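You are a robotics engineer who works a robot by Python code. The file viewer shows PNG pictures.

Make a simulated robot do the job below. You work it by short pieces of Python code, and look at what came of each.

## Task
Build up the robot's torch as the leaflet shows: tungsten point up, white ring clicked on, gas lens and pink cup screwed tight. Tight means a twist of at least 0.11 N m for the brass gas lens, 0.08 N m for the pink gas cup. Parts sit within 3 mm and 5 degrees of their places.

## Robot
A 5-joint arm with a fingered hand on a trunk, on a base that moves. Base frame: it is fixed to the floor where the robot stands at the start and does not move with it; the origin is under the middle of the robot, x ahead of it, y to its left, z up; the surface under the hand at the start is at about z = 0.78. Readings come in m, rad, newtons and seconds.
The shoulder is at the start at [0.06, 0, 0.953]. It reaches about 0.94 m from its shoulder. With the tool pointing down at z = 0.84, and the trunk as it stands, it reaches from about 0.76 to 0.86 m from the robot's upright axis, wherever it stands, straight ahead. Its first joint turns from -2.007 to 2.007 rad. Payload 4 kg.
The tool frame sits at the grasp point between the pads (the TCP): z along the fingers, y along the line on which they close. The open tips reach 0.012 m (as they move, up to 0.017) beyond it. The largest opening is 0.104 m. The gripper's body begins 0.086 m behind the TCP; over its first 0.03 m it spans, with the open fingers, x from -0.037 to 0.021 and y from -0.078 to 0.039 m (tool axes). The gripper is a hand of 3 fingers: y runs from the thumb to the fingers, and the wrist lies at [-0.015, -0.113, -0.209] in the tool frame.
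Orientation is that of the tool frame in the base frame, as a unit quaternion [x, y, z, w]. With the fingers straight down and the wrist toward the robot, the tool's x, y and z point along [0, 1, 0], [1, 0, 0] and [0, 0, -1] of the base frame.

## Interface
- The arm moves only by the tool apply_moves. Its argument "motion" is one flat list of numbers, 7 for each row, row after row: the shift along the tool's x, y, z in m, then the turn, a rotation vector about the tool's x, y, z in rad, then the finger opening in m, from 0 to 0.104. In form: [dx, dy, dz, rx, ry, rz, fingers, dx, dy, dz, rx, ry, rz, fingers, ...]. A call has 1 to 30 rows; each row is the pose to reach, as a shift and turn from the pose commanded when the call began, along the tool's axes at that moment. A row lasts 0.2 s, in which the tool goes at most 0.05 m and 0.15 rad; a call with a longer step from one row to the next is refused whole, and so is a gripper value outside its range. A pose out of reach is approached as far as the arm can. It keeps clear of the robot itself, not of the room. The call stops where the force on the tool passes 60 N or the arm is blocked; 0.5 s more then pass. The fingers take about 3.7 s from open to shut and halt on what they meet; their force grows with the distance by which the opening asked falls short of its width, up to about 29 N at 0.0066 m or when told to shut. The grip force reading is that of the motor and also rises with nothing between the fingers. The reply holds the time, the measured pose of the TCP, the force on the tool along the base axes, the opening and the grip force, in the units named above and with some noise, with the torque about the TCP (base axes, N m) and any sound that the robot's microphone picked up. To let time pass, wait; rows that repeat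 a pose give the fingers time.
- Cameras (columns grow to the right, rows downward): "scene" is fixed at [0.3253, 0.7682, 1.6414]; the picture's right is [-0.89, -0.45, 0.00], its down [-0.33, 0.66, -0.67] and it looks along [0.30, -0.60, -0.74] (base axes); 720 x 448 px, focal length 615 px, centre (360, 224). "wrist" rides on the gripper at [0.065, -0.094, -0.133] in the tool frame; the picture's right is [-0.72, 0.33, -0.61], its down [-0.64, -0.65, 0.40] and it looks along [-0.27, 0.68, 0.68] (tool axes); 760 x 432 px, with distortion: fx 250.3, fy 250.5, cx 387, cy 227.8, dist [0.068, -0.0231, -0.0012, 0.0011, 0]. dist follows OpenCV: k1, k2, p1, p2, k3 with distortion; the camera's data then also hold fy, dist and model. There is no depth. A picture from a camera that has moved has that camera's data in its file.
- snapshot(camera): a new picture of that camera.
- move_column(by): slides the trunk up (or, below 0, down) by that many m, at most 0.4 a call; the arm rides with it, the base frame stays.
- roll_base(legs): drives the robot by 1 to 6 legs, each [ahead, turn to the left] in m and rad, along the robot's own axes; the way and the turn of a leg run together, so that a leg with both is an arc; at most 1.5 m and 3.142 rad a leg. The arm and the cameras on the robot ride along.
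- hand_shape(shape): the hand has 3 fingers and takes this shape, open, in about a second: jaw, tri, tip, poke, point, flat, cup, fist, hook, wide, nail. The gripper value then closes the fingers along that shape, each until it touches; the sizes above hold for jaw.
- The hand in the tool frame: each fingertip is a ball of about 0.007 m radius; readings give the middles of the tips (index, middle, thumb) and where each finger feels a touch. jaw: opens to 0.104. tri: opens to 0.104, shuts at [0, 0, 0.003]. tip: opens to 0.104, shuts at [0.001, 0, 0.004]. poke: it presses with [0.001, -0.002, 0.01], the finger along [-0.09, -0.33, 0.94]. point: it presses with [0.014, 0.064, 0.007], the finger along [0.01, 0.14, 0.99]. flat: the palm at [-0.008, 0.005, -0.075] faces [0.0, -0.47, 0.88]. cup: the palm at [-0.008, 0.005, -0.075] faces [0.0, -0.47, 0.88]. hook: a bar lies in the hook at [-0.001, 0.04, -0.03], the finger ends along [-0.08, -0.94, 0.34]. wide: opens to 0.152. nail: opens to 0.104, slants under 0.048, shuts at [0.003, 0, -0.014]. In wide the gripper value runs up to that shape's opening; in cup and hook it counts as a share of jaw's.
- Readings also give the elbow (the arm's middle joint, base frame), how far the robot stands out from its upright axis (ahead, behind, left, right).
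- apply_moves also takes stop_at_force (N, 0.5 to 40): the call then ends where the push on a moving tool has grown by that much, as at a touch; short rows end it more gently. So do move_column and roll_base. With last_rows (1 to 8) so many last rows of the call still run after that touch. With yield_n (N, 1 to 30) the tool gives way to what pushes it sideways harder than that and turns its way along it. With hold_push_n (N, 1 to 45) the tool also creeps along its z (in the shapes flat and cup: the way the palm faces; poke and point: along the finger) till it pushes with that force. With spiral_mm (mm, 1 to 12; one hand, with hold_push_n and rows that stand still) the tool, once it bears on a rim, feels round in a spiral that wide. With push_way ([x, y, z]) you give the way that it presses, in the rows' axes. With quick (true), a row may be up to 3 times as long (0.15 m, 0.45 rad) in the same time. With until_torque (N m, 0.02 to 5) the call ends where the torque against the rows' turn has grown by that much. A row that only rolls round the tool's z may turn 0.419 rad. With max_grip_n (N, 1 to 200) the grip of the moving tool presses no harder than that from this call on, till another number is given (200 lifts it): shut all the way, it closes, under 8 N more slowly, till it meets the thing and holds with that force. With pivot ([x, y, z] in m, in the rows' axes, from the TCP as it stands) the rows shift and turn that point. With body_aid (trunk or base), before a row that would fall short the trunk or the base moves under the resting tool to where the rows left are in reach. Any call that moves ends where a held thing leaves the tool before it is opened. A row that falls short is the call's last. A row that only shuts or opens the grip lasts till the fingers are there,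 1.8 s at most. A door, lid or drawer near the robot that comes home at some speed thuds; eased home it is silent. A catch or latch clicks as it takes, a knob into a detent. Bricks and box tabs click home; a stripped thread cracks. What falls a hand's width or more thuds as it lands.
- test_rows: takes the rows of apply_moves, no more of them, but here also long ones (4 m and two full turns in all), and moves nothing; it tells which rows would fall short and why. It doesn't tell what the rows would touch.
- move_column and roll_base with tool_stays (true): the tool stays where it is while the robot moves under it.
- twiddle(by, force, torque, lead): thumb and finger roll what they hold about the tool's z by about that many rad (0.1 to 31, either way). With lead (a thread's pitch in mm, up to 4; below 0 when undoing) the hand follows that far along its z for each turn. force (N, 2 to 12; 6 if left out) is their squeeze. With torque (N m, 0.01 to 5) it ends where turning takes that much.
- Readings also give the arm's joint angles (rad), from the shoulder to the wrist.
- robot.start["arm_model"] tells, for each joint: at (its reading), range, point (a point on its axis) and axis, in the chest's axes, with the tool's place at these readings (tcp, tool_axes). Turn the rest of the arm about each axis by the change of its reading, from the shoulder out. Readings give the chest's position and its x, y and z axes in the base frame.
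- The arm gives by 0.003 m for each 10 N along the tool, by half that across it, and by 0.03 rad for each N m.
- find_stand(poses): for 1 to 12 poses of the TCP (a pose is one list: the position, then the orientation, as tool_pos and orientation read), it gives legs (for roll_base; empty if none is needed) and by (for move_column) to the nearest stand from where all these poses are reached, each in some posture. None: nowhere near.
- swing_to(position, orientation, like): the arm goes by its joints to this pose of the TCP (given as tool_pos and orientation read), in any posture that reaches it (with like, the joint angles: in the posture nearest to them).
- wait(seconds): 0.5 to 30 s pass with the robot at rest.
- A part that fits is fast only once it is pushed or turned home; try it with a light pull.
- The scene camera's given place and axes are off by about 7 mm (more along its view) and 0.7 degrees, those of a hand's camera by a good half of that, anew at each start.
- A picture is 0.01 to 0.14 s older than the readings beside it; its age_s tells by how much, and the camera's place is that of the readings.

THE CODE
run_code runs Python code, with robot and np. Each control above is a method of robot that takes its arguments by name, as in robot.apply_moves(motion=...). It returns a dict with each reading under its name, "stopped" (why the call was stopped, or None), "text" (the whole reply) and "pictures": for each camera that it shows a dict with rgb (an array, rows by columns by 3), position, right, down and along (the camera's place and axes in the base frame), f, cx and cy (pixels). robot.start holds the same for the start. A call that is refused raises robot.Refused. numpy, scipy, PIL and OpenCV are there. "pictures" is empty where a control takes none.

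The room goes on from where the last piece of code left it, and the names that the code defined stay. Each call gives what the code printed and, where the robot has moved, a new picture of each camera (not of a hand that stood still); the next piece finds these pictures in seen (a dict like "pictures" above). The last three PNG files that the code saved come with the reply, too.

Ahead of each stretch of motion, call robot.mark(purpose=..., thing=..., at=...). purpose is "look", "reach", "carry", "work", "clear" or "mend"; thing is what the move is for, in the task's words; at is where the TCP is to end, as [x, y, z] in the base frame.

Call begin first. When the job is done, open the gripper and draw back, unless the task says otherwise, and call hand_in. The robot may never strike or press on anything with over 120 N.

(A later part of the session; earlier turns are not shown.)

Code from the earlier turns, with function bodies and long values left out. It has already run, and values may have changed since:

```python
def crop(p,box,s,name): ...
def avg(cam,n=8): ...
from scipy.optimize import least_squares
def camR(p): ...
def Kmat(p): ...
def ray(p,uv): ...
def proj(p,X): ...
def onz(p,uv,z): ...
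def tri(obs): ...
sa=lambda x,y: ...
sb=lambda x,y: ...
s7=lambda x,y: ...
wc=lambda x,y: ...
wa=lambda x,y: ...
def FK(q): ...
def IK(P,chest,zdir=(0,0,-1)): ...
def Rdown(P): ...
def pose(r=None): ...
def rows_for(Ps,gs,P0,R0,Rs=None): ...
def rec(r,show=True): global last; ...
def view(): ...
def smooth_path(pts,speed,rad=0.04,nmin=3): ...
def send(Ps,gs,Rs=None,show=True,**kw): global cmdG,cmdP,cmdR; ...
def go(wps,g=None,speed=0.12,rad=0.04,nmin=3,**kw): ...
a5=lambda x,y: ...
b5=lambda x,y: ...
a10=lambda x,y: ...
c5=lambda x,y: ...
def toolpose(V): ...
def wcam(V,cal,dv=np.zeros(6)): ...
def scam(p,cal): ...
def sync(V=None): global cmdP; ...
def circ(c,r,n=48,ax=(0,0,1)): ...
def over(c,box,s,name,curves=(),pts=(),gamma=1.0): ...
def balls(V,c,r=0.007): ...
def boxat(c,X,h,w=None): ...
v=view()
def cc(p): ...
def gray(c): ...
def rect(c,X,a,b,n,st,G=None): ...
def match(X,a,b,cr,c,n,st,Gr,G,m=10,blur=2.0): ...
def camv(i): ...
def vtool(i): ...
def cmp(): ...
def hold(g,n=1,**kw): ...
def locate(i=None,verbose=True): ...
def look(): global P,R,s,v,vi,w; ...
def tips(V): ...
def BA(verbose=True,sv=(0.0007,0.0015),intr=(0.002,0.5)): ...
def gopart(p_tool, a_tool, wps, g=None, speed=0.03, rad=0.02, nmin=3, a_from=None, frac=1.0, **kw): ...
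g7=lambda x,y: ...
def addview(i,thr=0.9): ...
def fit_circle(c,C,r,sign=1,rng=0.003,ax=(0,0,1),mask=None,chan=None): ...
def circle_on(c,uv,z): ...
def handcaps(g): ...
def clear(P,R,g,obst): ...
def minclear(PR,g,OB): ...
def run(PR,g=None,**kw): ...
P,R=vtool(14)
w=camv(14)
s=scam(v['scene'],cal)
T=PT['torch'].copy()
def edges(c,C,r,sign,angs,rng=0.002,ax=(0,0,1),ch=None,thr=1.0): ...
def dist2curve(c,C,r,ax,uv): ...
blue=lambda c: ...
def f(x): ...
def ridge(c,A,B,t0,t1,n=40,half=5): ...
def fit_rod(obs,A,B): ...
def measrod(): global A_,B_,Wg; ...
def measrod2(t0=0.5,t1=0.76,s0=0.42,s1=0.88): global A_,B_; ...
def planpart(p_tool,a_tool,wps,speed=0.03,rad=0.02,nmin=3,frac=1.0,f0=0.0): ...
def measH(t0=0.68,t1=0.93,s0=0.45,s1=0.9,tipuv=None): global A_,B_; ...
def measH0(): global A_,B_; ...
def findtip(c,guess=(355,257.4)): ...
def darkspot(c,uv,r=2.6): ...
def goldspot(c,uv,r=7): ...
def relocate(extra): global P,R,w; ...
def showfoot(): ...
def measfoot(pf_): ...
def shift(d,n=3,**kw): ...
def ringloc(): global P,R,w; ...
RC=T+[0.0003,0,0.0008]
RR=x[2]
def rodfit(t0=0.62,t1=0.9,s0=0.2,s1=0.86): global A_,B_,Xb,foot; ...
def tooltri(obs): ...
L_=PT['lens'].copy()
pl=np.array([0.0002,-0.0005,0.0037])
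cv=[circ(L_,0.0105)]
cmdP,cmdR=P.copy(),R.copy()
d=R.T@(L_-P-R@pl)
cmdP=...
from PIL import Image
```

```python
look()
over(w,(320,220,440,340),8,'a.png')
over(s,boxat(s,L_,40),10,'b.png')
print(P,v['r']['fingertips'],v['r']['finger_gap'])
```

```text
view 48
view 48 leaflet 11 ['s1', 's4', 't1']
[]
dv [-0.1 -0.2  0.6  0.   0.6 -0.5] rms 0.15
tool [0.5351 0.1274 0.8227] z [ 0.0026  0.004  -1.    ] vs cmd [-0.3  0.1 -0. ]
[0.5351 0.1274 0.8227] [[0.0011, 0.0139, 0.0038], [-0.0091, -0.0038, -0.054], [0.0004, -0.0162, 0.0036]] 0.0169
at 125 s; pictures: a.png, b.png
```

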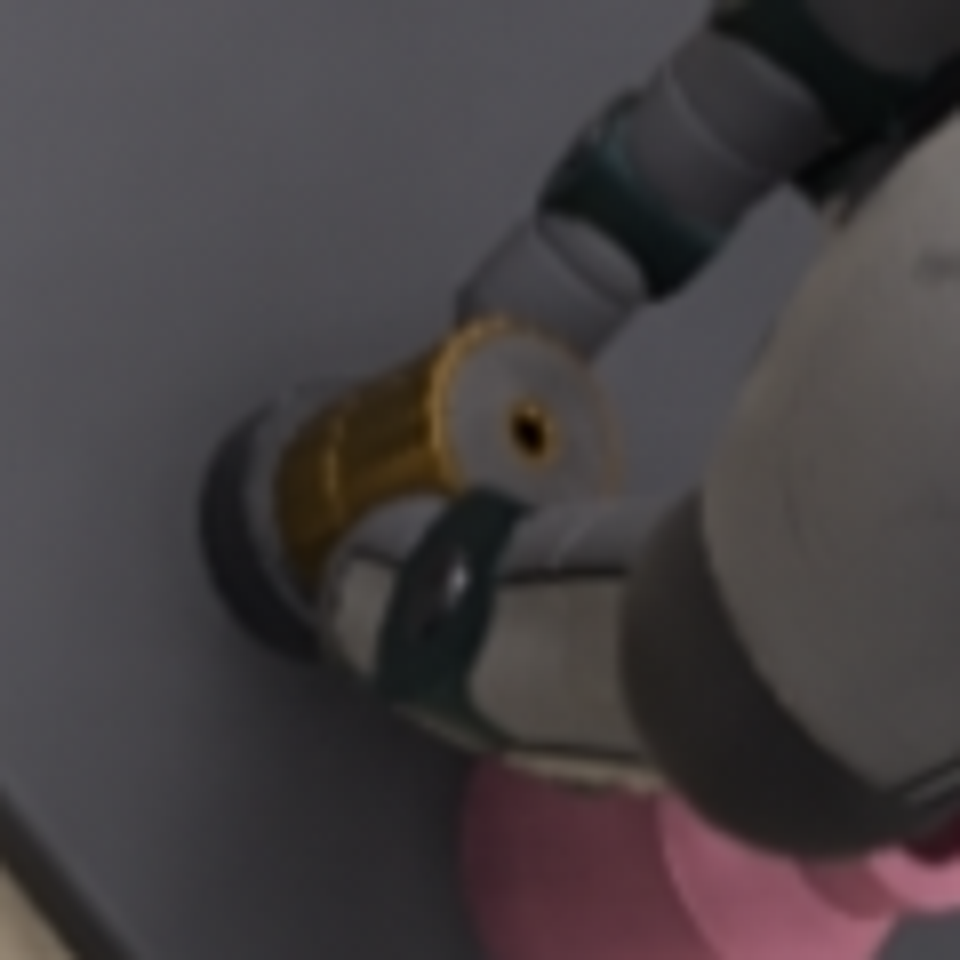

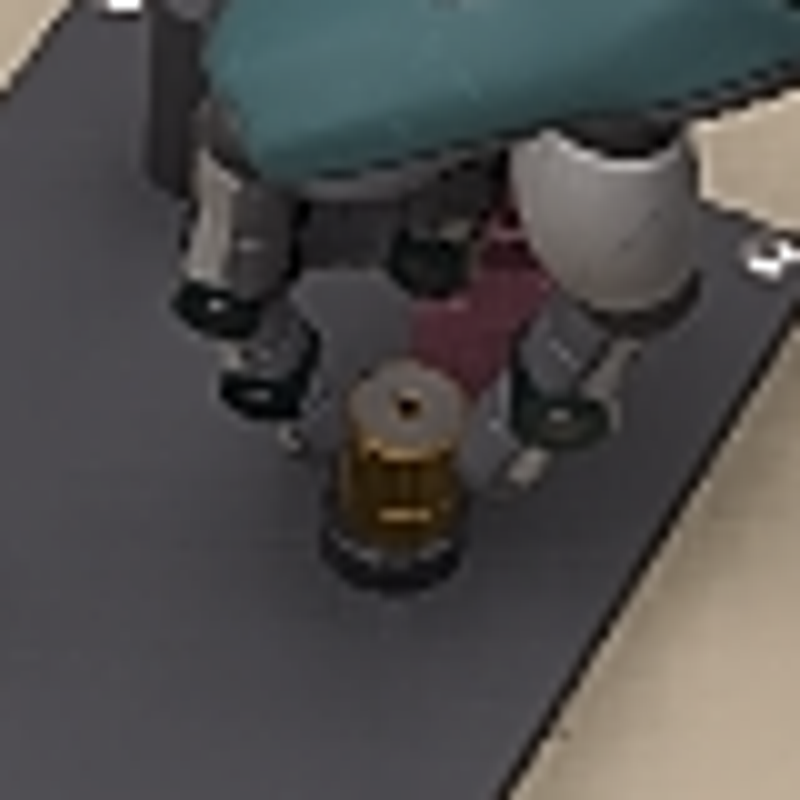

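```python
pf=np.array([-0.0003,0.0,-0.0022]); az=[0,0,1]
X0=cmdP+cmdR@pf
tgt=np.array([0.5643,0.3662,1.053])
robot.mark(purpose='carry',thing='brass gas lens',at=[0.5643,0.3662,0.98])
r=run(planpart(pf,az,[X0+[0,0,0.016]],speed=0.004,nmin=4),stop_at_force=5)
if not r['stopped']:
    PR=planpart(pf,az,[X0+[0,0,0.06],[0.555,0.27,1.06],tgt+[0,0,0.004],tgt],speed=0.03,rad=0.03)
    print(len(PR)); print(np.array([p for p,_ in PR]))
    r=run(PR)
    look()
    over(w,(300,210,440,350),7,'a.png')
    over(s,boxat(s,[0.5643,0.3662,1.0],50),9,'b.png')
```

```text
time_s: 129.3
tool_pos: [0.5336, 0.1274, 0.8401]
orientation: [0.622, 0.783, 0.003, 0.0]
wrist_force: [-0.5, 0.5, 0.1]
ft_torque: [0.01, 0.02, 0.0]
finger_gap: 0.0169
grip_force: 7.8
shape: tip
fingertips: [[0.0001, 0.0147, 0.0036], [-0.0076, -0.0028, -0.0589], [0.0013, -0.0163, 0.0031]]
touch: [[-0.0002, 0.01, 0.0041], -, [0.001, -0.0101, 0.0031]]
joint angles: [-0.232, 0.204, 0.0, 2.175, 0.0, 0.113, 0.007]
joints allow a turn about the tool's z of: [0.0, 0.0]
chest position: [0.0005, 0.0011, 0.9537] 

cmd [0.5354 0.1274 0.8387] err mm [-1.7968  0.034   1.3605] rot err [-0.0047  0.0037 -0.0008]
30
[[0.5354 0.1274 0.8421]
 [0.5354 0.1274 0.8473]
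 [0.5354 0.1274 0.8541]
 [0.5355 0.1279 0.8625]
 [0.5357 0.1295 0.8721]
 [0.5361 0.1327 0.8827]
 [0.5368 0.1379 0.8938]
 [0.5378 0.1453 0.9047]
 [0.5391 0.1542 0.9157]
 [0.5403 0.1637 0.9272]
 [0.5417 0.1735 0.9392]
 [0.5431 0.1836 0.9517]
 [0.5445 0.194  0.9644]
 [0.5459 0.2046 0.9773]
 [0.5474 0.2152 0.9904]
 [0.5488 0.2259 1.0034]
 [0.5503 0.2364 1.0163]
 [0.5517 0.2468 1.0291]
 [0.5531 0.2574 1.0411]
 [0.5546 0.2699 1.0502]
 [0.5561 0.2838 1.0554]
 [0.5575 0.2978 1.0569]
 [0.5588 0.311  1.0565]
 [0.56   0.3232 1.0561]
 [0.561  0.3342 1.0558]
 [0.562  0.3439 1.0554]
 [0.5628 0.3523 1.0549]
 [0.5634 0.359  1.054 ]
 [0.5639 0.364  1.0528]
 [0.5641 0.3664 1.0508]]
time_s: 135.8
tool_pos: [0.5655, 0.3688, 1.0531]
orientation: [0.466, 0.885, -0.001, -0.003]
wrist_force: [0.7, 0.7, -0.4]
ft_torque: [0.0, -0.01, 0.02]
finger_gap: 0.0165
grip_force: 7.7
shape: tip
fingertips: [[0.0001, 0.0147, 0.0036], [-0.0076, -0.0028, -0.0589], [-0.0008, -0.0152, 0.0025]]
touch: [[-0.0001, 0.0107, 0.003], -, [-0.0006, -0.0097, 0.0029]]
joint angles: [-0.606, 0.363, 0.0, 1.304, 0.0, 0.834, 0.005]
joints allow a turn about the tool's z of: [0.0, 0.0]
chest position: [0.0004, 0.0012, 0.9537] 

cmd [0.5641 0.3664 1.0508] err mm [1.3699 2.3527 2.3   ] rot err [0.0046 0.0044 0.0006]
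view 49
view 49 leaflet 14 ['s1']
['Lx1', 'Lx2', 'Lx3', 'Lx4', 'Lx5', 'Lx6', 'Lx7']
dv [-0.8 -0.1  0.3  0.7  0.9  0.5] rms 0.3
tool [0.5646 0.3679 1.0508] z [-0.0037 -0.0007 -1.    ] vs cmd [ 0.4  1.4 -0. ]
at 136 s; pictures: scene, wrist, a.png, b.png
```

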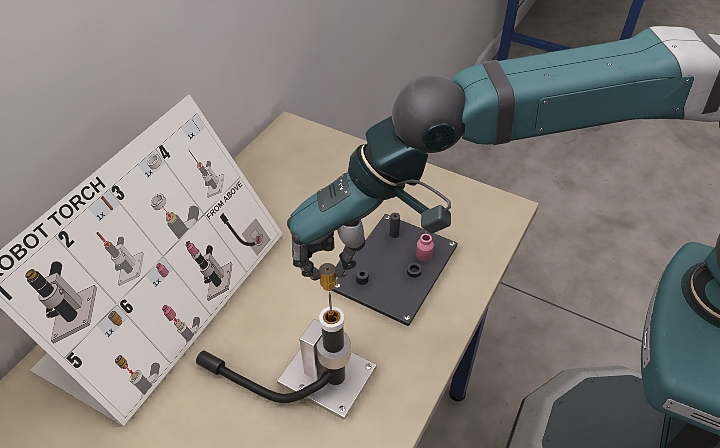

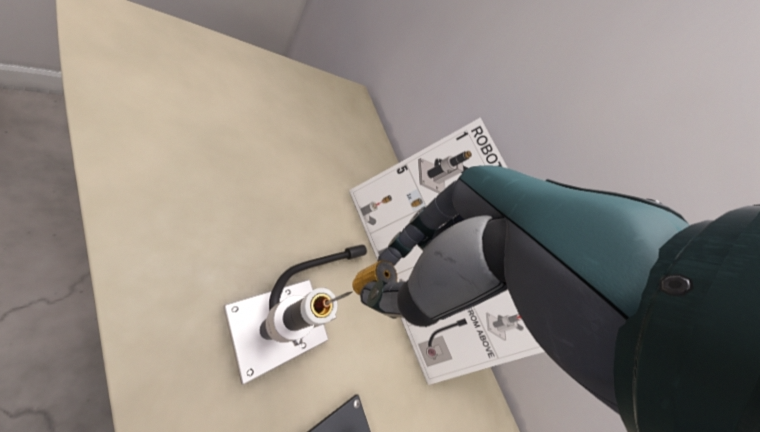

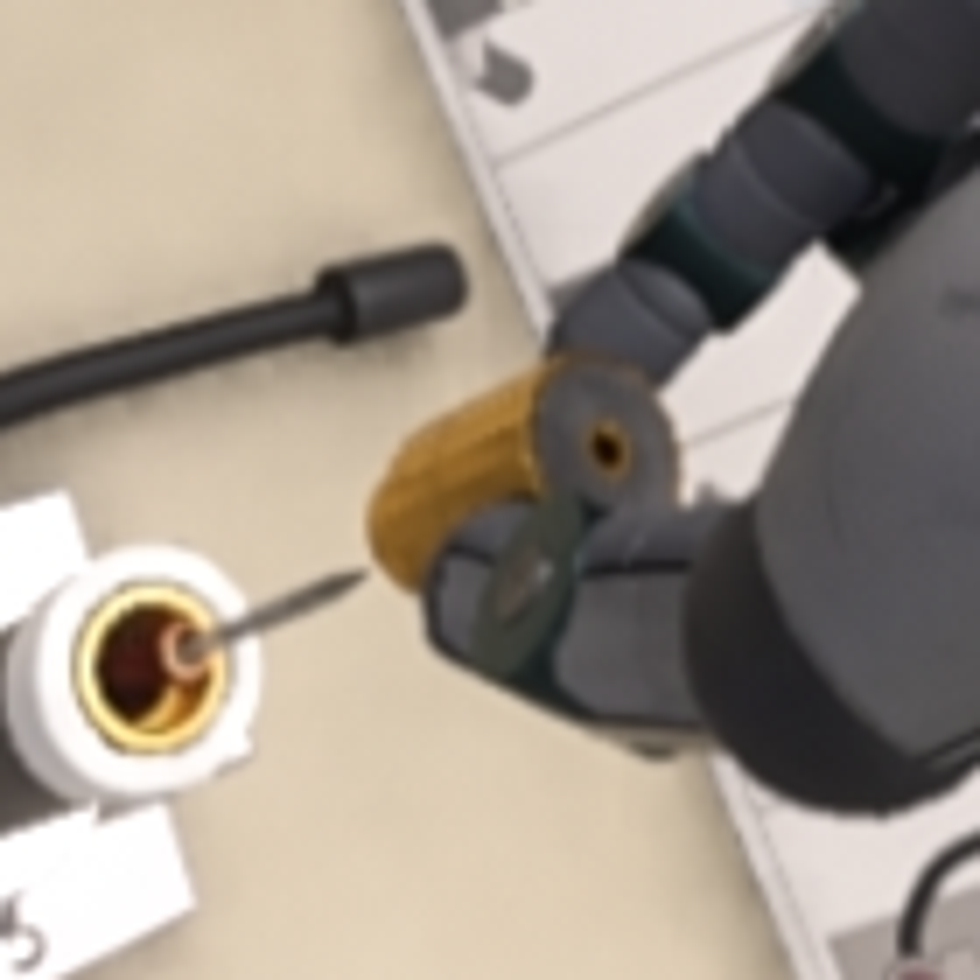

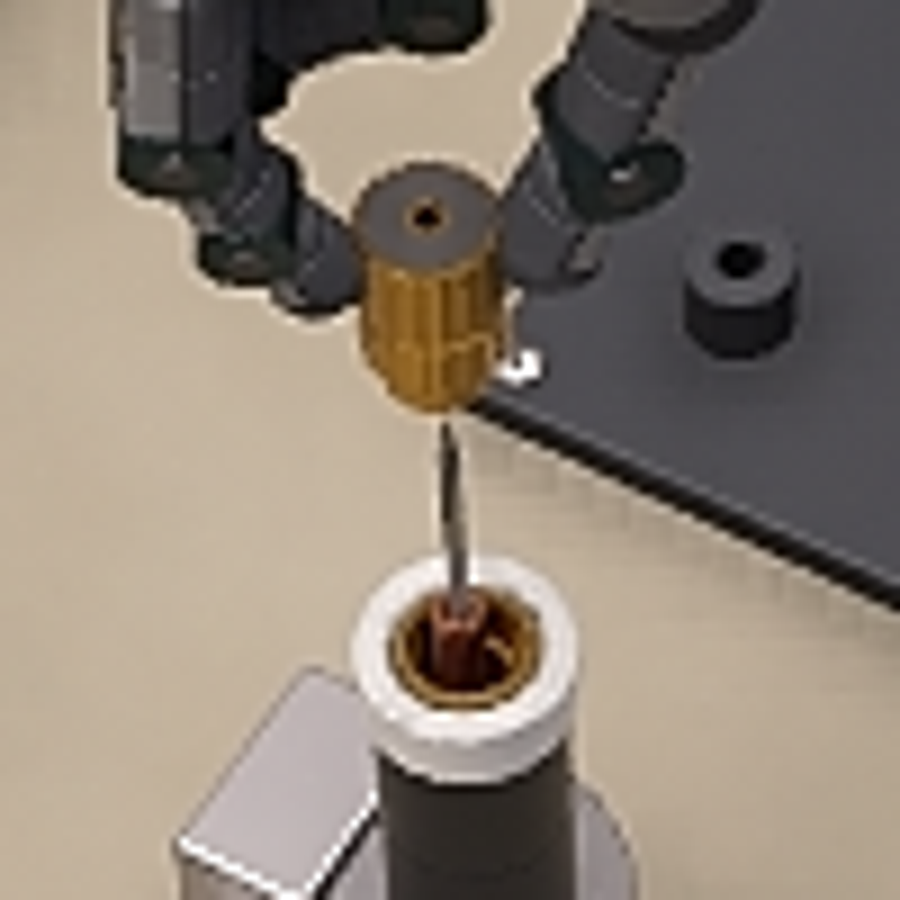

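```python
ringloc()
A=np.array([0.5643,0.3662,0.9593]);B=np.array([0.5643,0.3662,1.0065])
uw=ridge(w,A,B,0.35,0.9); us=ridge(s,A,B,0.35,0.9)
A2,B2=fit_rod([(w,uw),(s,us)],A,B); print('rod',A2,B2)
hw=darkspot(w,(300+605/7,210+447/7)); bs=boxat(s,[0.5643,0.3662,1.0],50); hs=darkspot(s,(bs[0]+427/9,bs[1]+216/9),r=2)
LT,e=tri([(w,hw),(s,hs)]); print('lens top',LT,e,hw,R.T@(LT-P))
tp,e=tri([(w,(300+368/7,210+573/7)),(s,(bs[0]+447/9,bs[1]+420/9))]); print('tip',tp,e)
ct,e=tri([(w,(300+192/7,210+648/7)),(s,(bs[0]+459/9,bs[1]+608/9))]); print('collet top',ct,e)
dz=np.array([0,0,-1.])
cv=[circ(LT,0.0105),circ(LT+dz*0.023,0.0105),circ(LT+dz*0.035,0.008),np.array([A2,B2]),circ(RC,RR)]
over(w,(300,240,420,340),9,'a.png',cv,[LT,LT+dz*0.035,B2])
over(s,bs,10,'b.png',cv,[LT,LT+dz*0.035,B2])
```

```text
ringloc 28 [0.5647 0.3682 1.0509] [-0.8 -0.7  0.4 -0.4  0.8  0.2]
n [40, 32] rms 0.1
rod [0.5656 0.366  0.9593] [0.5649 0.3661 1.0065]
lens top [0.5652 0.3675 1.0533] [0.0002, 0.0002] [386.6348 274.3115] [-0.0009  0.     -0.0024]
tip [0.5651 0.366  1.0063] [0.0, 0.0]
collet top [0.565  0.3664 0.9609] [0.0001, 0.0001]
at 136 s; pictures: a.png, b.png
```

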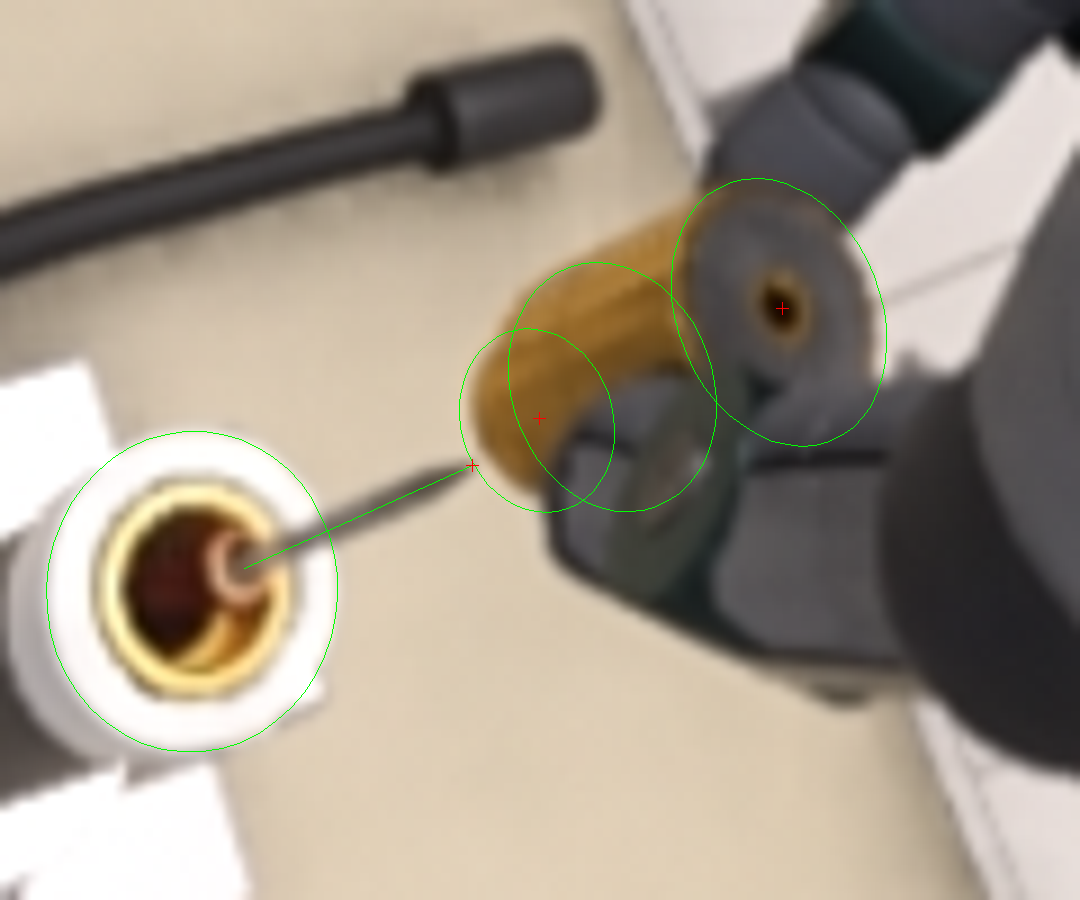

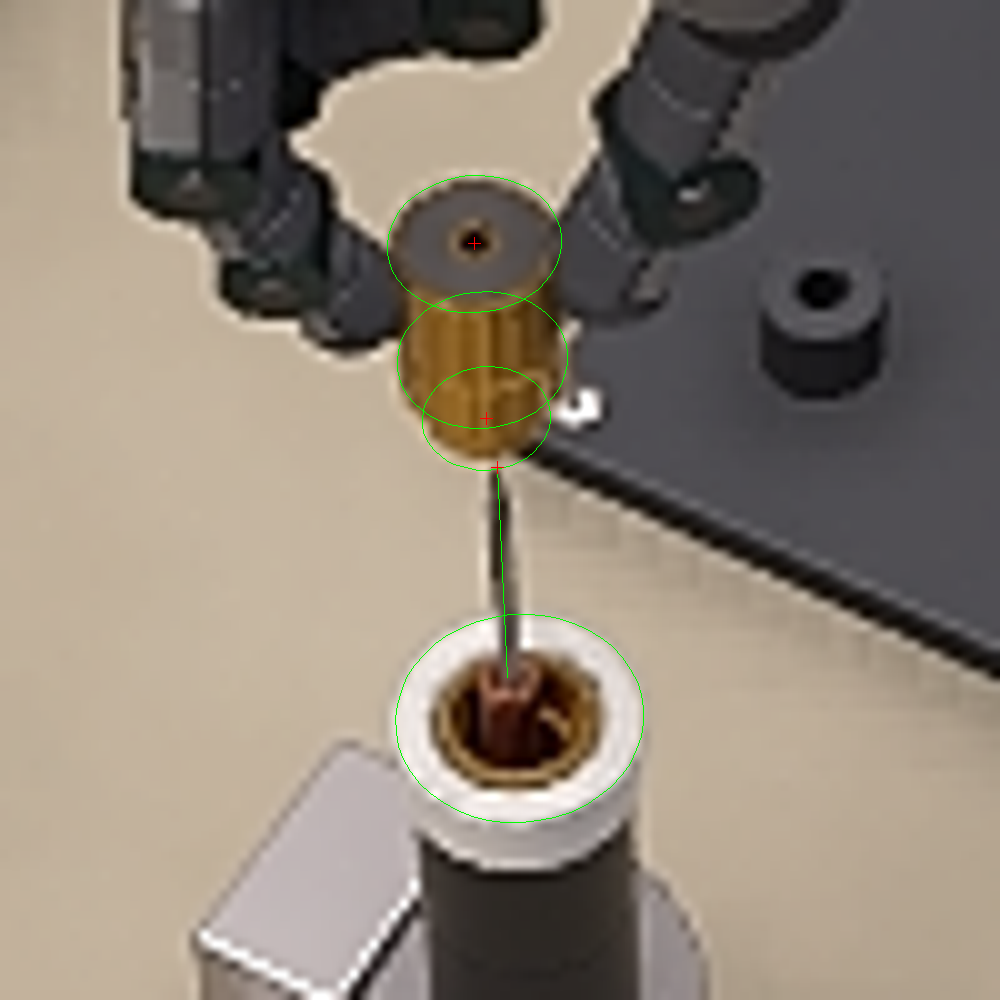

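```python
def bch(c): return c['rgbf'][:,:,2]
LB=LT+dz*0.032
ew=edges(w,LB,0.008,-1,[(130,260)],rng=0.002,ch=bch(w)); es=edges(s,LB,0.008,-1,[(195,285)],rng=0.002,ch=bch(s))
so=least_squares(lambda x:np.r_[dist2curve(w,x[:3],x[3],(0,0,1),ew),dist2curve(s,x[:3],x[3],(0,0,1),es)],np.r_[LB,0.008],x_scale=1e-3,loss='soft_l1',f_scale=0.2)
print(so.x,so.x[:3]-LT,np.std(so.fun),len(ew),len(es))
for rr in (0.0075,0.008,0.0085,0.009):
    s2=least_squares(lambda x:np.r_[dist2curve(w,x[:3],rr,(0,0,1),ew),dist2curve(s,x[:3],rr,(0,0,1),es)],LB,x_scale=1e-3,loss='soft_l1',f_scale=0.2); print(rr,s2.x-LT,np.std(s2.fun))
LB=so.x[:3]
cv=[circ(LT,0.010),circ(LT+(LB-LT)*0.6,0.010),circ(LB,so.x[3])]
over(w,(340,250,410,310),15,'a.png',cv,[LT,LB])
over(s,boxat(s,(LT+LB)/2,22),22,'b.png',cv,[LT,LB])
```

```text
[0.565  0.3677 1.0201 0.0075] [-0.0002  0.0003 -0.0332] 0.11746911797477966 24 18
0.0075 [-0.0002  0.0003 -0.0331] 0.11790404212712714
0.008 [-0.0004  0.0003 -0.0321] 0.19163923653952739
0.0085 [-0.0005  0.0003 -0.0311] 0.30092395242664216
0.009 [-0.0006  0.0004 -0.0301] 0.4030424117583182
at 136 s; pictures: a.png, b.png
```

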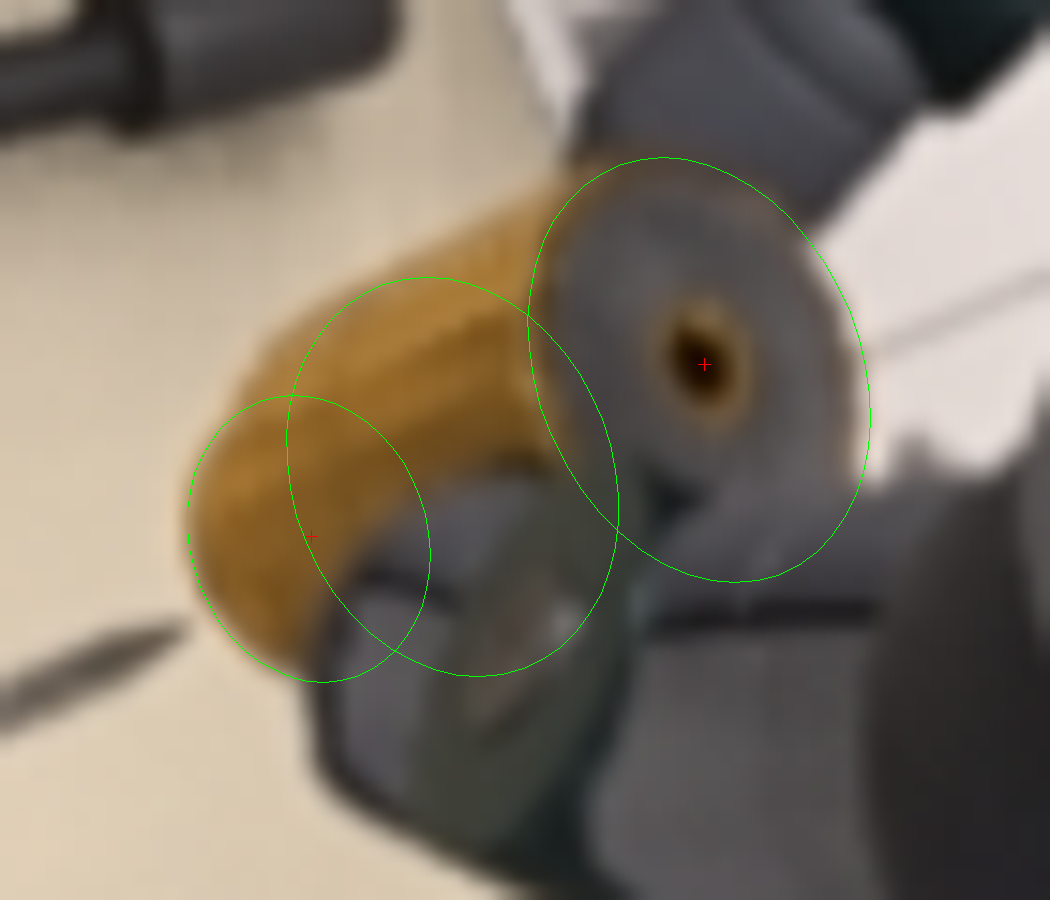

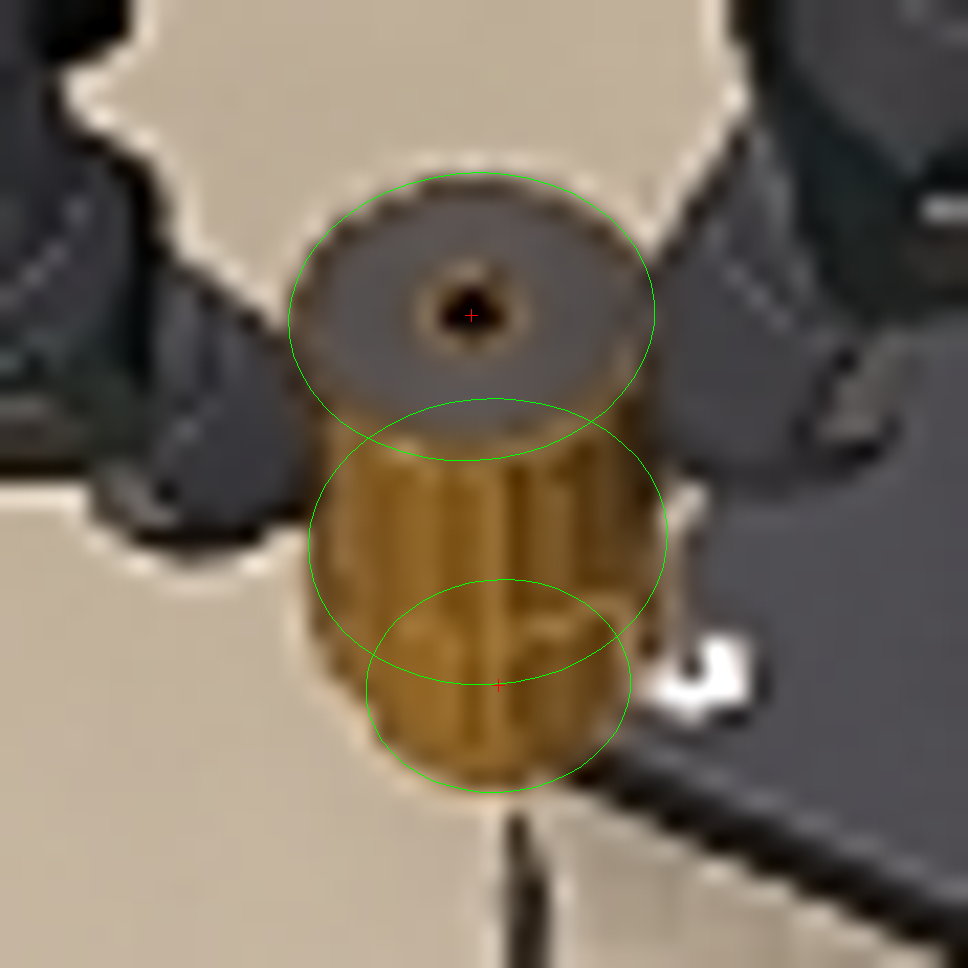

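```python
pf=R.T@(LT-P); cmdP=P.copy()
WT=np.array([0.5650,0.3661,1.0063])
X0=cmdP+cmdR@pf; print(X0)
PR=planpart(pf,az,[[WT[0],WT[1],1.046],[WT[0],WT[1],1.024]],speed=0.005,rad=0.003,nmin=4); print(len(PR))
r=run(PR,stop_at_force=2.5)
def lenslook(uv=(386.6,274.3),ring=True):
    global LT,hw
    look()
    if ring: ringloc()
    hw=darkspot(w,uv); hs=darkspot(s,proj(s,P+R@pf)[0],r=2)
    LT,e=tri([(w,hw),(s,hs)]); print('lens top',LT,e,hw,'tool',R.T@(LT-P))
    cv=[circ(LT,0.010),circ(LT+dz*0.0332,0.0075),circ(RC,RR)]
    over(w,(310,235,430,335),9,'a.png',cv,[LT,LT+dz*0.0332])
    over(s,boxat(s,(LT+RC)/2,42),11,'b.png',cv,[LT,LT+dz*0.0332])
lenslook()
```

```text
[0.5652 0.3675 1.0533]
30
time_s: 142.1
tool_pos: [0.5634, 0.3661, 1.0208]
orientation: [0.466, 0.885, -0.002, -0.004]
wrist_force: [-0.3, 1.1, -0.4]
ft_torque: [0.01, 0.02, -0.01]
finger_gap: 0.016
grip_force: 7.6
shape: tip
fingertips: [[-0.0004, 0.0161, 0.0041], [-0.0083, -0.0019, -0.0595], [-0.0003, -0.015, 0.0017]]
touch: [[0.0005, 0.0107, 0.0036], -, [0.0005, -0.0093, 0.0027]]
joint angles: [-0.604, 0.356, 0.0, 1.396, 0.0, 0.747, 0.005]
joints allow a turn about the tool's z of: [0.0, 0.0]
chest position: [0.0004, 0.0012, 0.9537] 

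cmd [0.5645 0.3668 1.0216] err mm [-1.0628 -0.7332 -0.7956] rot err [0.0073 0.0052 0.0008]
view 50
view 50 leaflet 12 ['s1']
['Lx1', 'Lx2', 'Lx3', 'Lx4', 'Lx5', 'Lx6', 'Lx7']
dv [-0.9 -0.8 -1.3 -0.5 -0.  -1.8] rms 0.16
tool [0.5635 0.3655 1.0207] z [-0.0046 -0.001  -1.    ] vs cmd [-1.  -1.4 -0.9]
ringloc 29 [0.5633 0.3659 1.0207] [-1.4 -1.3 -1.3 -1.5  1.1 -2.5]
lens top [0.565  0.3659 1.0226] [0.0001, 0.0001] [386.9413 272.9653] tool [-0.0009  0.0014 -0.0019]
at 142 s; pictures: scene, wrist, a.png, b.png
```

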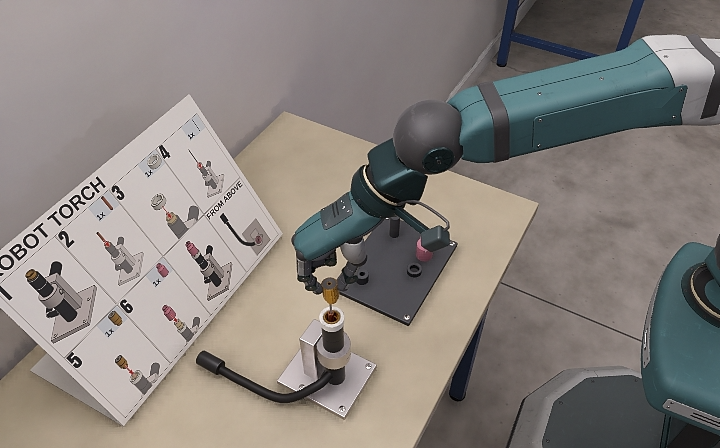

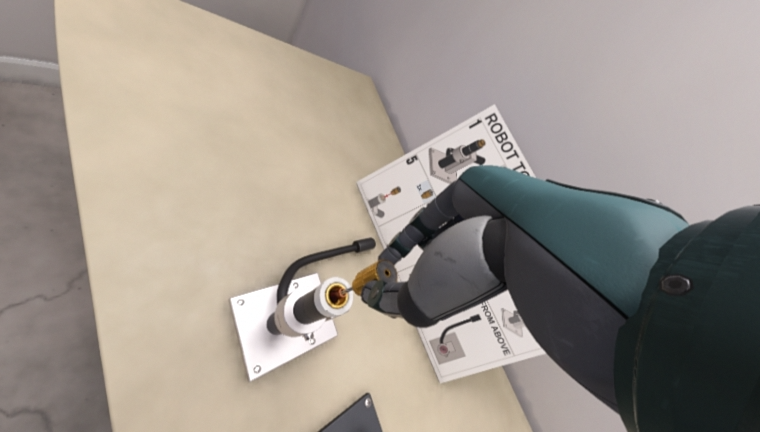

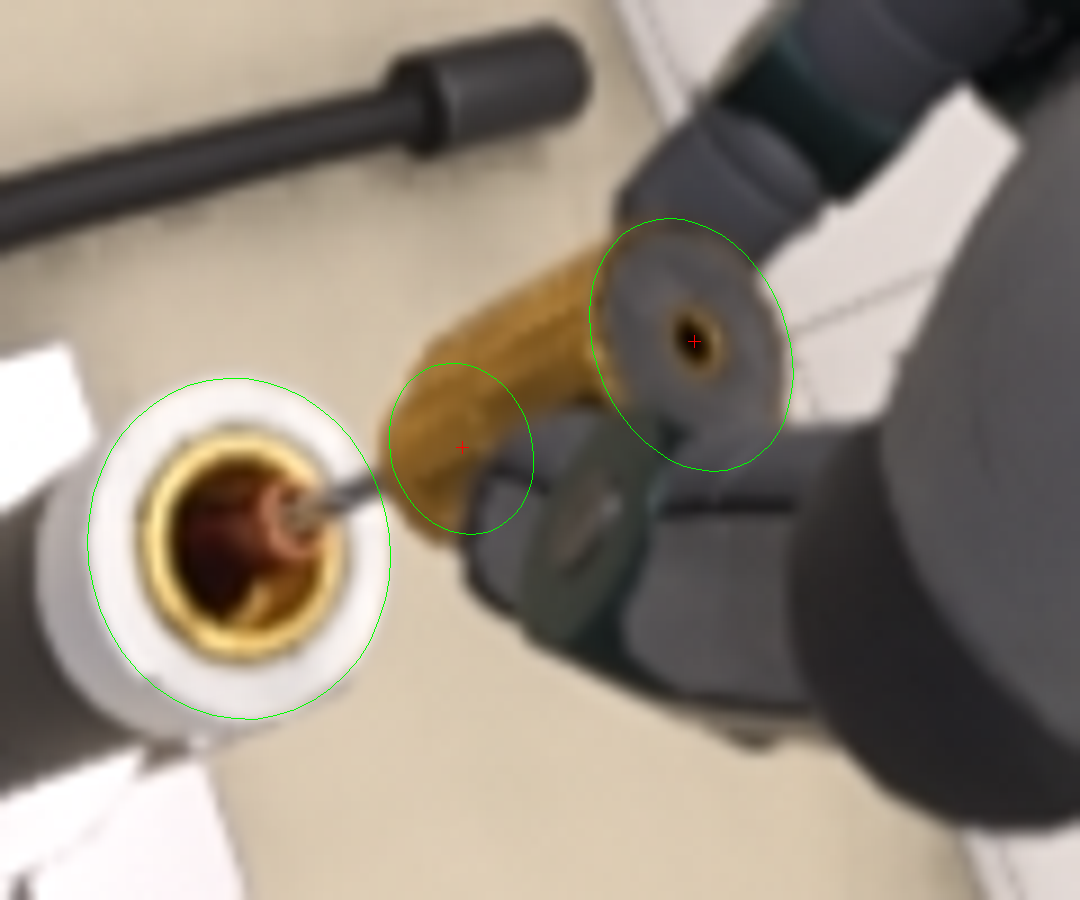

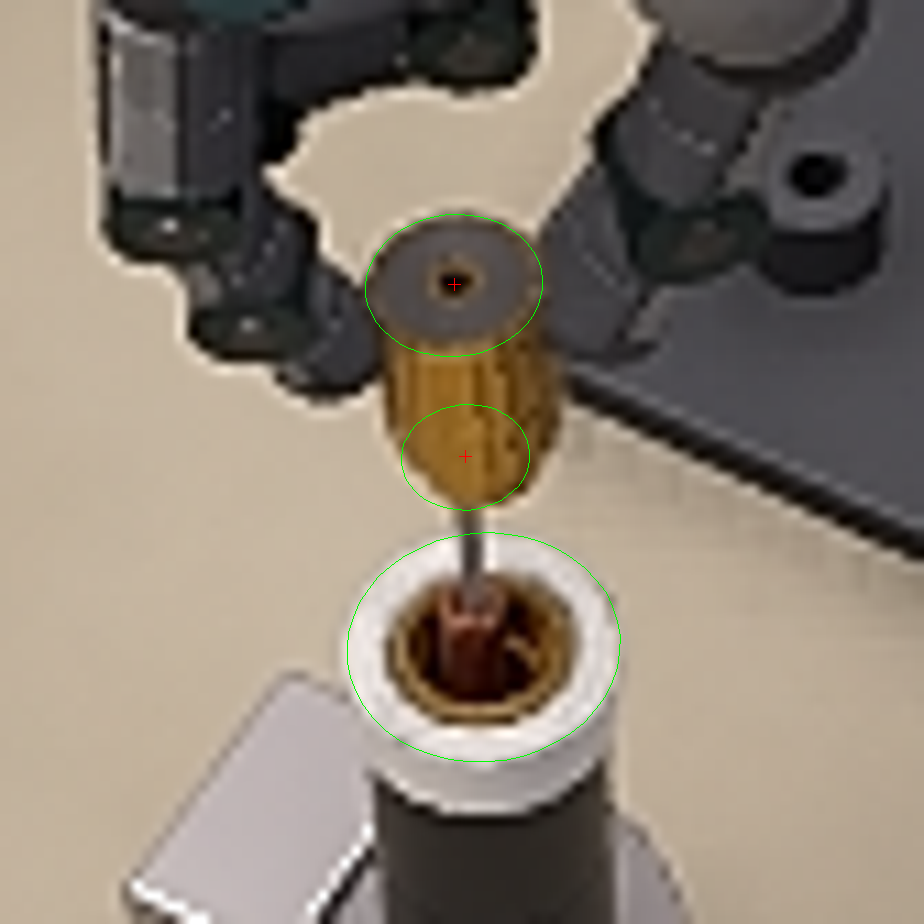

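```python
def lensbot(angw=(130,260),angs=(195,345)):
    LB=LT+dz*0.0332
    for it in range(2):
        ew=edges(w,LB,0.0075,-1,[(angw[0],190),(222,angw[1])],rng=0.0025,ch=bch(w)); es=edges(s,LB,0.0075,-1,[(angs[0],245),(290,angs[1])],rng=0.0025,ch=bch(s))
        so=least_squares(lambda x:np.r_[dist2curve(w,x,0.0075,(0,0,1),ew),dist2curve(s,x,0.0075,(0,0,1),es),(np.linalg.norm(x-LT)-0.0332)/0.001],LB,x_scale=1e-3,loss='soft_l1',f_scale=0.2); LB=so.x
    a=(LB-LT)/np.linalg.norm(LB-LT); print('bot',LB,LB-LT,np.std(so.fun),len(ew),len(es),'axis tool',R.T@a); return LB,R.T@a
LB,al=lensbot()
cv=[circ(LT,0.010),circ(LB,0.0075)]
over(w,(340,250,410,310),15,'a.png',cv,[LT,LB])
over(s,boxat(s,(LT+LB)/2,22),22,'b.png',cv,[LT,LB])
```

```text
bot [0.5634 0.365  0.9896] [-0.0016 -0.0009 -0.033 ] 0.1767832904529442 19 22 axis tool [ 0.0038 -0.05    0.9987]
at 142 s; pictures: a.png, b.png
```

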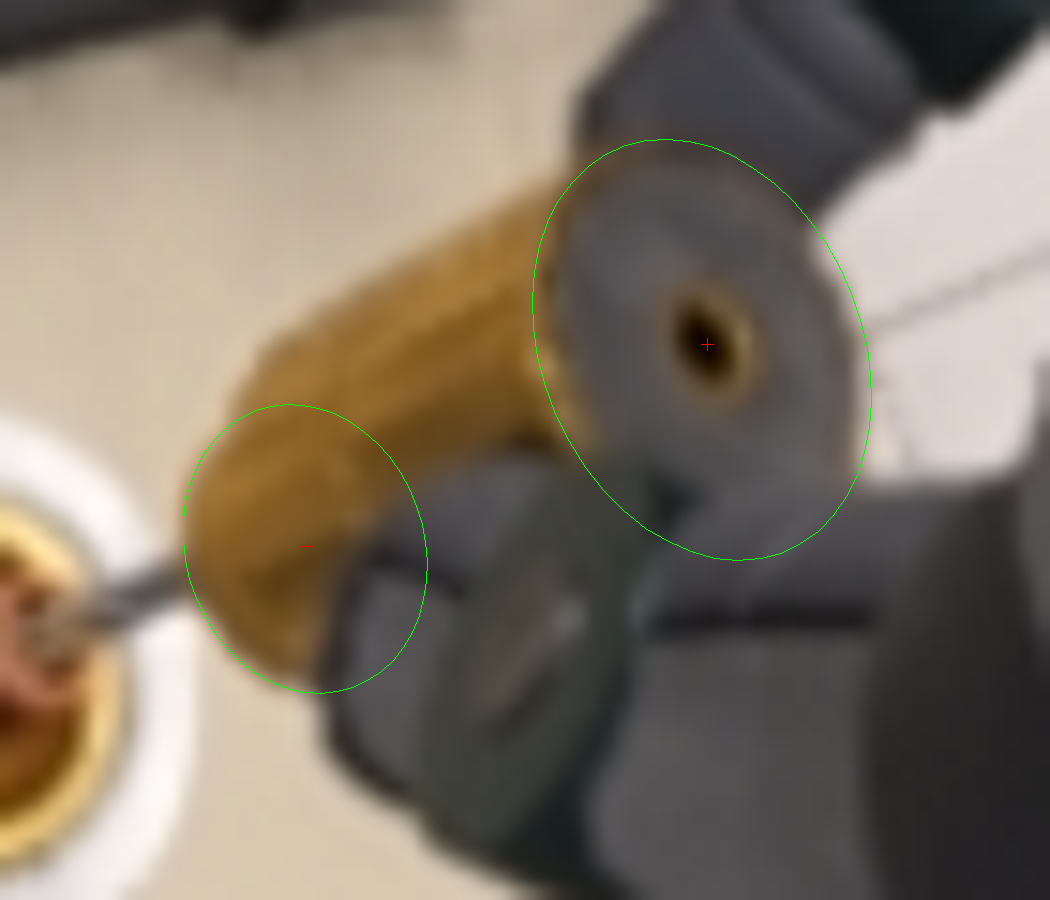

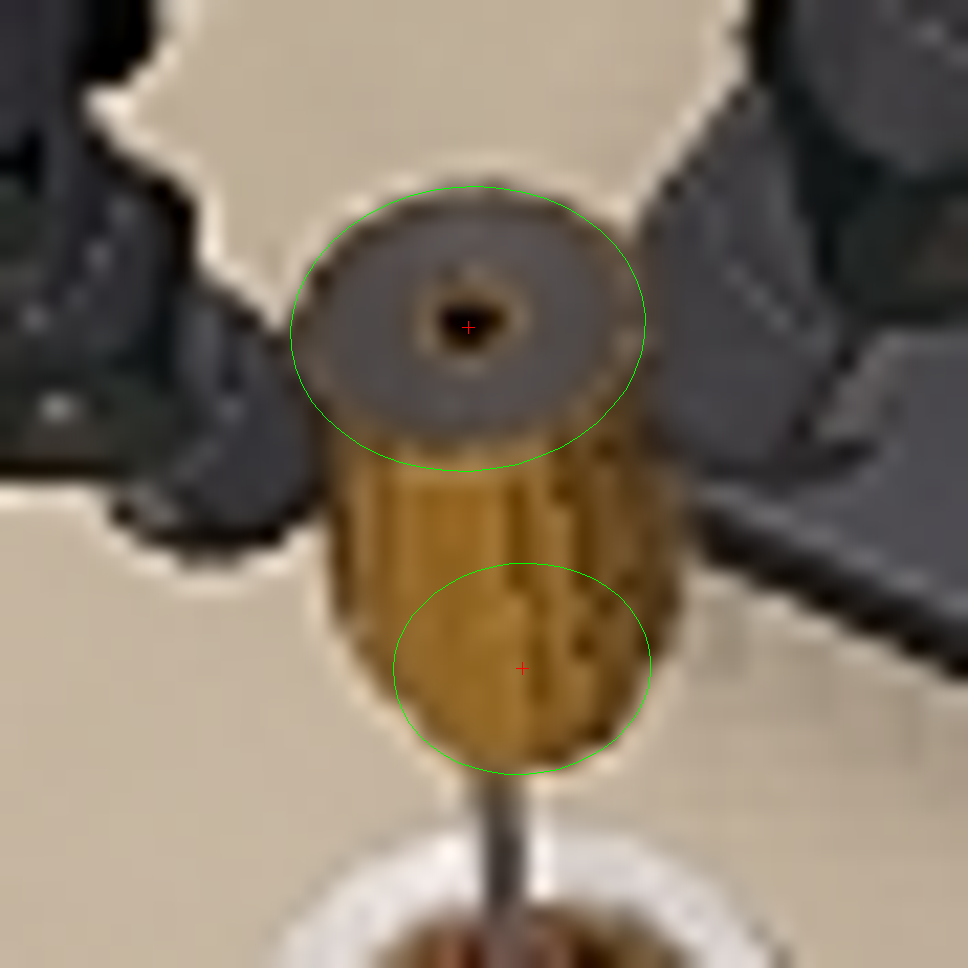

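```python
pf=R.T@(LT-P); cmdP=P.copy()
al_=np.array([0,-0.05,1.])
PR=planpart(pf,al_,[[0.5650,0.3661,1.012],[0.5647,0.3662,0.9965]],speed=0.006,rad=0.003,nmin=4,frac=0.25); print(len(PR))
PR=PR[1::2] if len(PR)%2==0 else PR[::2]
r=run(PR,stop_at_force=2.5)
look(); ringloc()
over(w,(310,235,430,335),9,'a.png',[circ(RC,RR)],[P+R@pf])
over(s,boxat(s,[0.5643,0.3662,0.985],42),11,'b.png',[circ(RC,RR)],[P+R@pf,WT])
```

```text
22
time_s: 144.6
tool_pos: [0.5653, 0.3664, 0.9949]
orientation: [0.465, 0.885, 0.021, 0.011]
wrist_force: [0.2, 0.4, -1.0]
ft_torque: [0.03, 0.0, -0.01]
finger_gap: 0.0154
grip_force: 7.7
shape: tip
fingertips: [[0.0009, 0.015, 0.0037], [-0.0083, -0.0019, -0.0595], [0.0, -0.0149, 0.0024]]
touch: [[0.0007, 0.0103, 0.004], -, [-0.0002, -0.0096, 0.0029]]
joint angles: [-0.604, 0.34, 0.0, 1.508, 0.0, 0.599, 0.0]
joints allow a turn about the tool's z of: [0.0, 0.0]
chest position: [0.0005, 0.0012, 0.9537] 

cmd [0.5631 0.3662 0.9945] err mm [2.1518 0.1923 0.4102] rot err [ 0.0025  0.0001 -0.0006]
view 51
view 51 leaflet 12 []
['Lx1', 'Lx2', 'Lx3', 'Lx4', 'Lx5', 'Lx6', 'Lx7']
dv [-0.6 -0.1 -0.   0.8  0.1  0.6] rms 0.08
tool [0.5648 0.3655 0.9955] z [ 0.0378  0.0257 -0.999 ] vs cmd [ 1.6 -0.7  1. ]
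ringloc 30 [0.5644 0.3658 0.995 ] [-1.7 -0.2  0.1  0.6  2.4 -0.4]
at 145 s; pictures: scene, wrist, a.png, b.png
```

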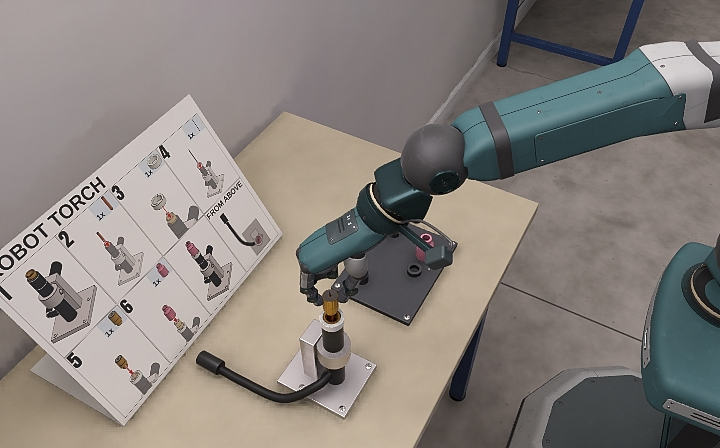

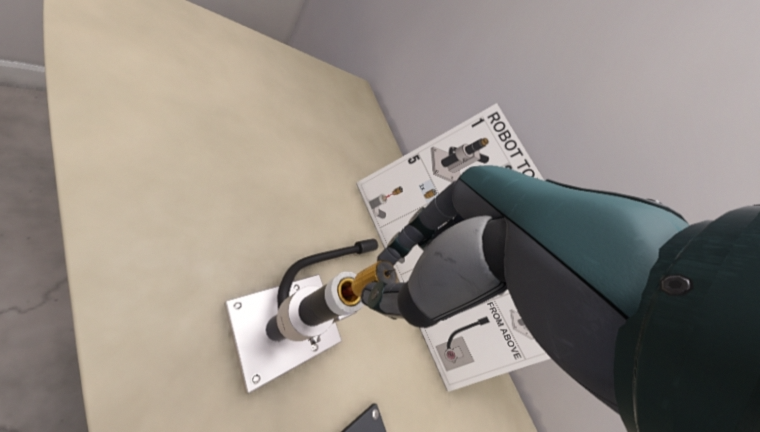

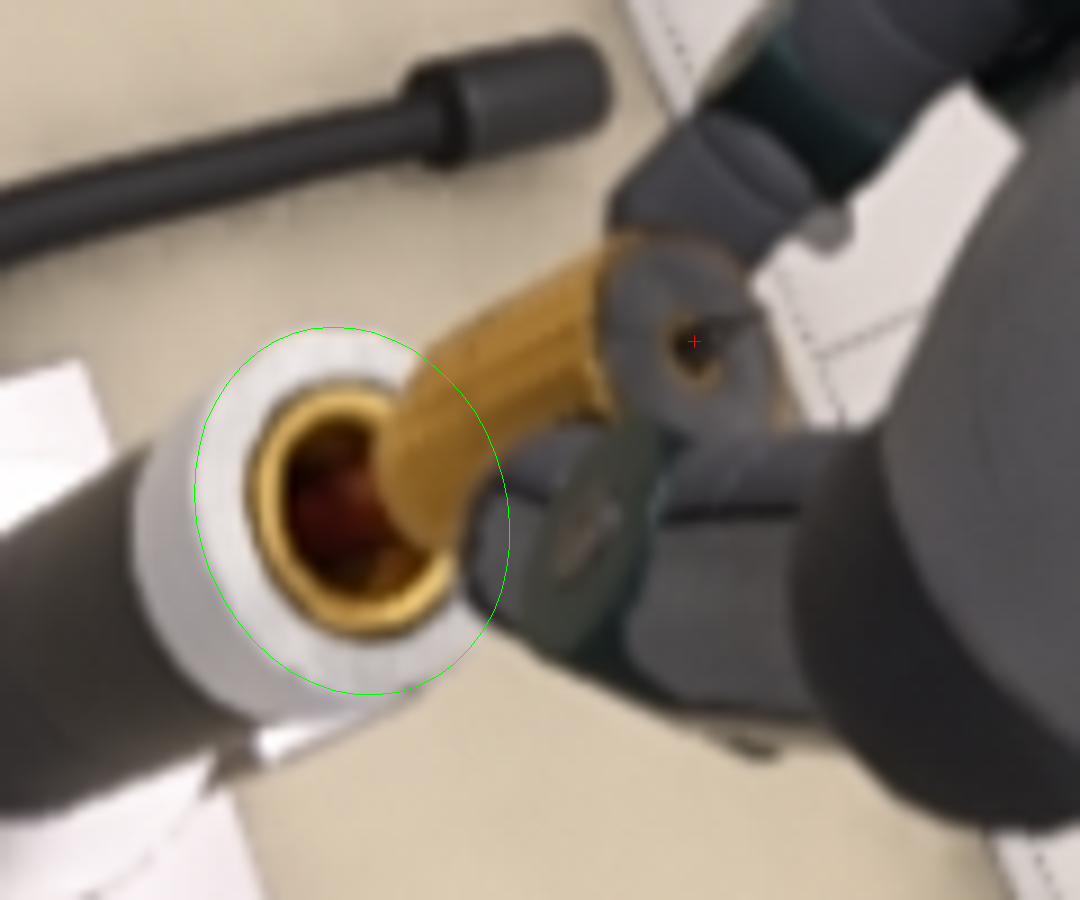

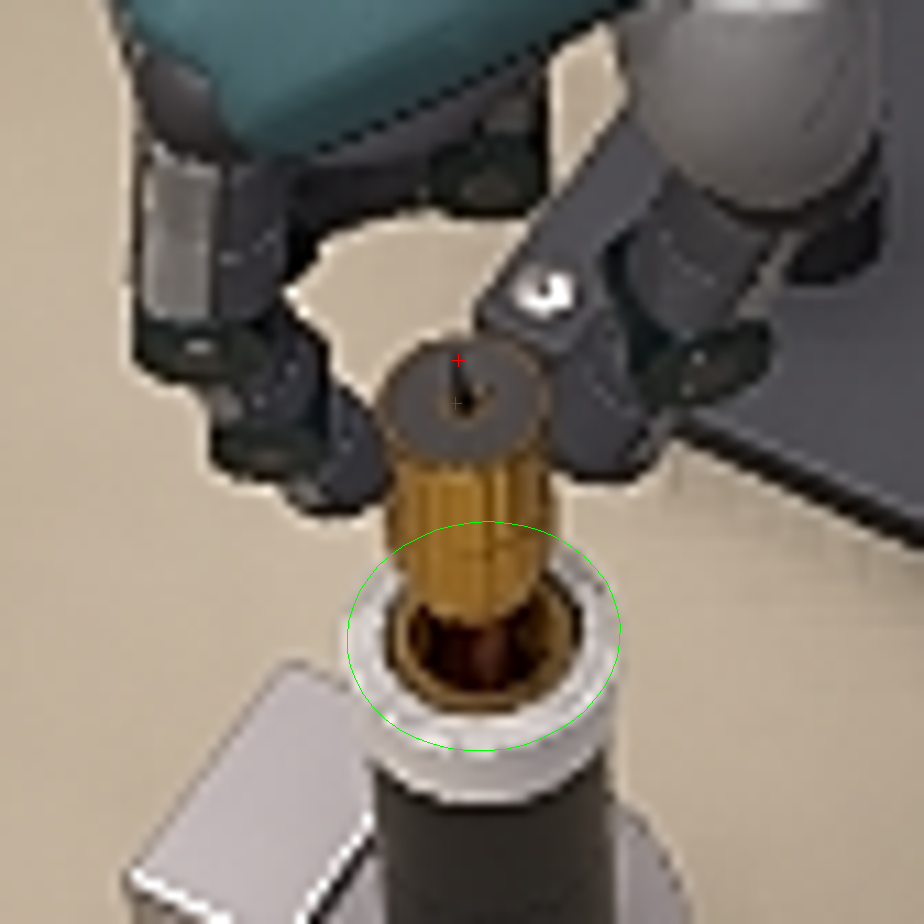

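```python
bs=boxat(s,[0.5643,0.3662,0.985],42)
LT,e=tri([(w,(310+693/9,235+347/9)),(s,(bs[0]+463/11,bs[1]+403/11))]); print(LT,e,R.T@(LT-P))
LB=LT+dz*0.0332
cv=[circ(LT,0.010),circ(LT+dz*0.022,0.010),circ(LB,0.0075),circ(T,0.008)]
over(w,(335,250,410,315),14,'a.png',cv,[LT,LB])
over(s,boxat(s,(LT+LB)/2-[0,0,0.008],26),19,'b.png',cv,[LT,LB])
```

```text
[0.5652 0.3655 0.9974] [0.0001, 0.0001] [-0.0007  0.0006 -0.0023]
at 145 s; pictures: a.png, b.png
```

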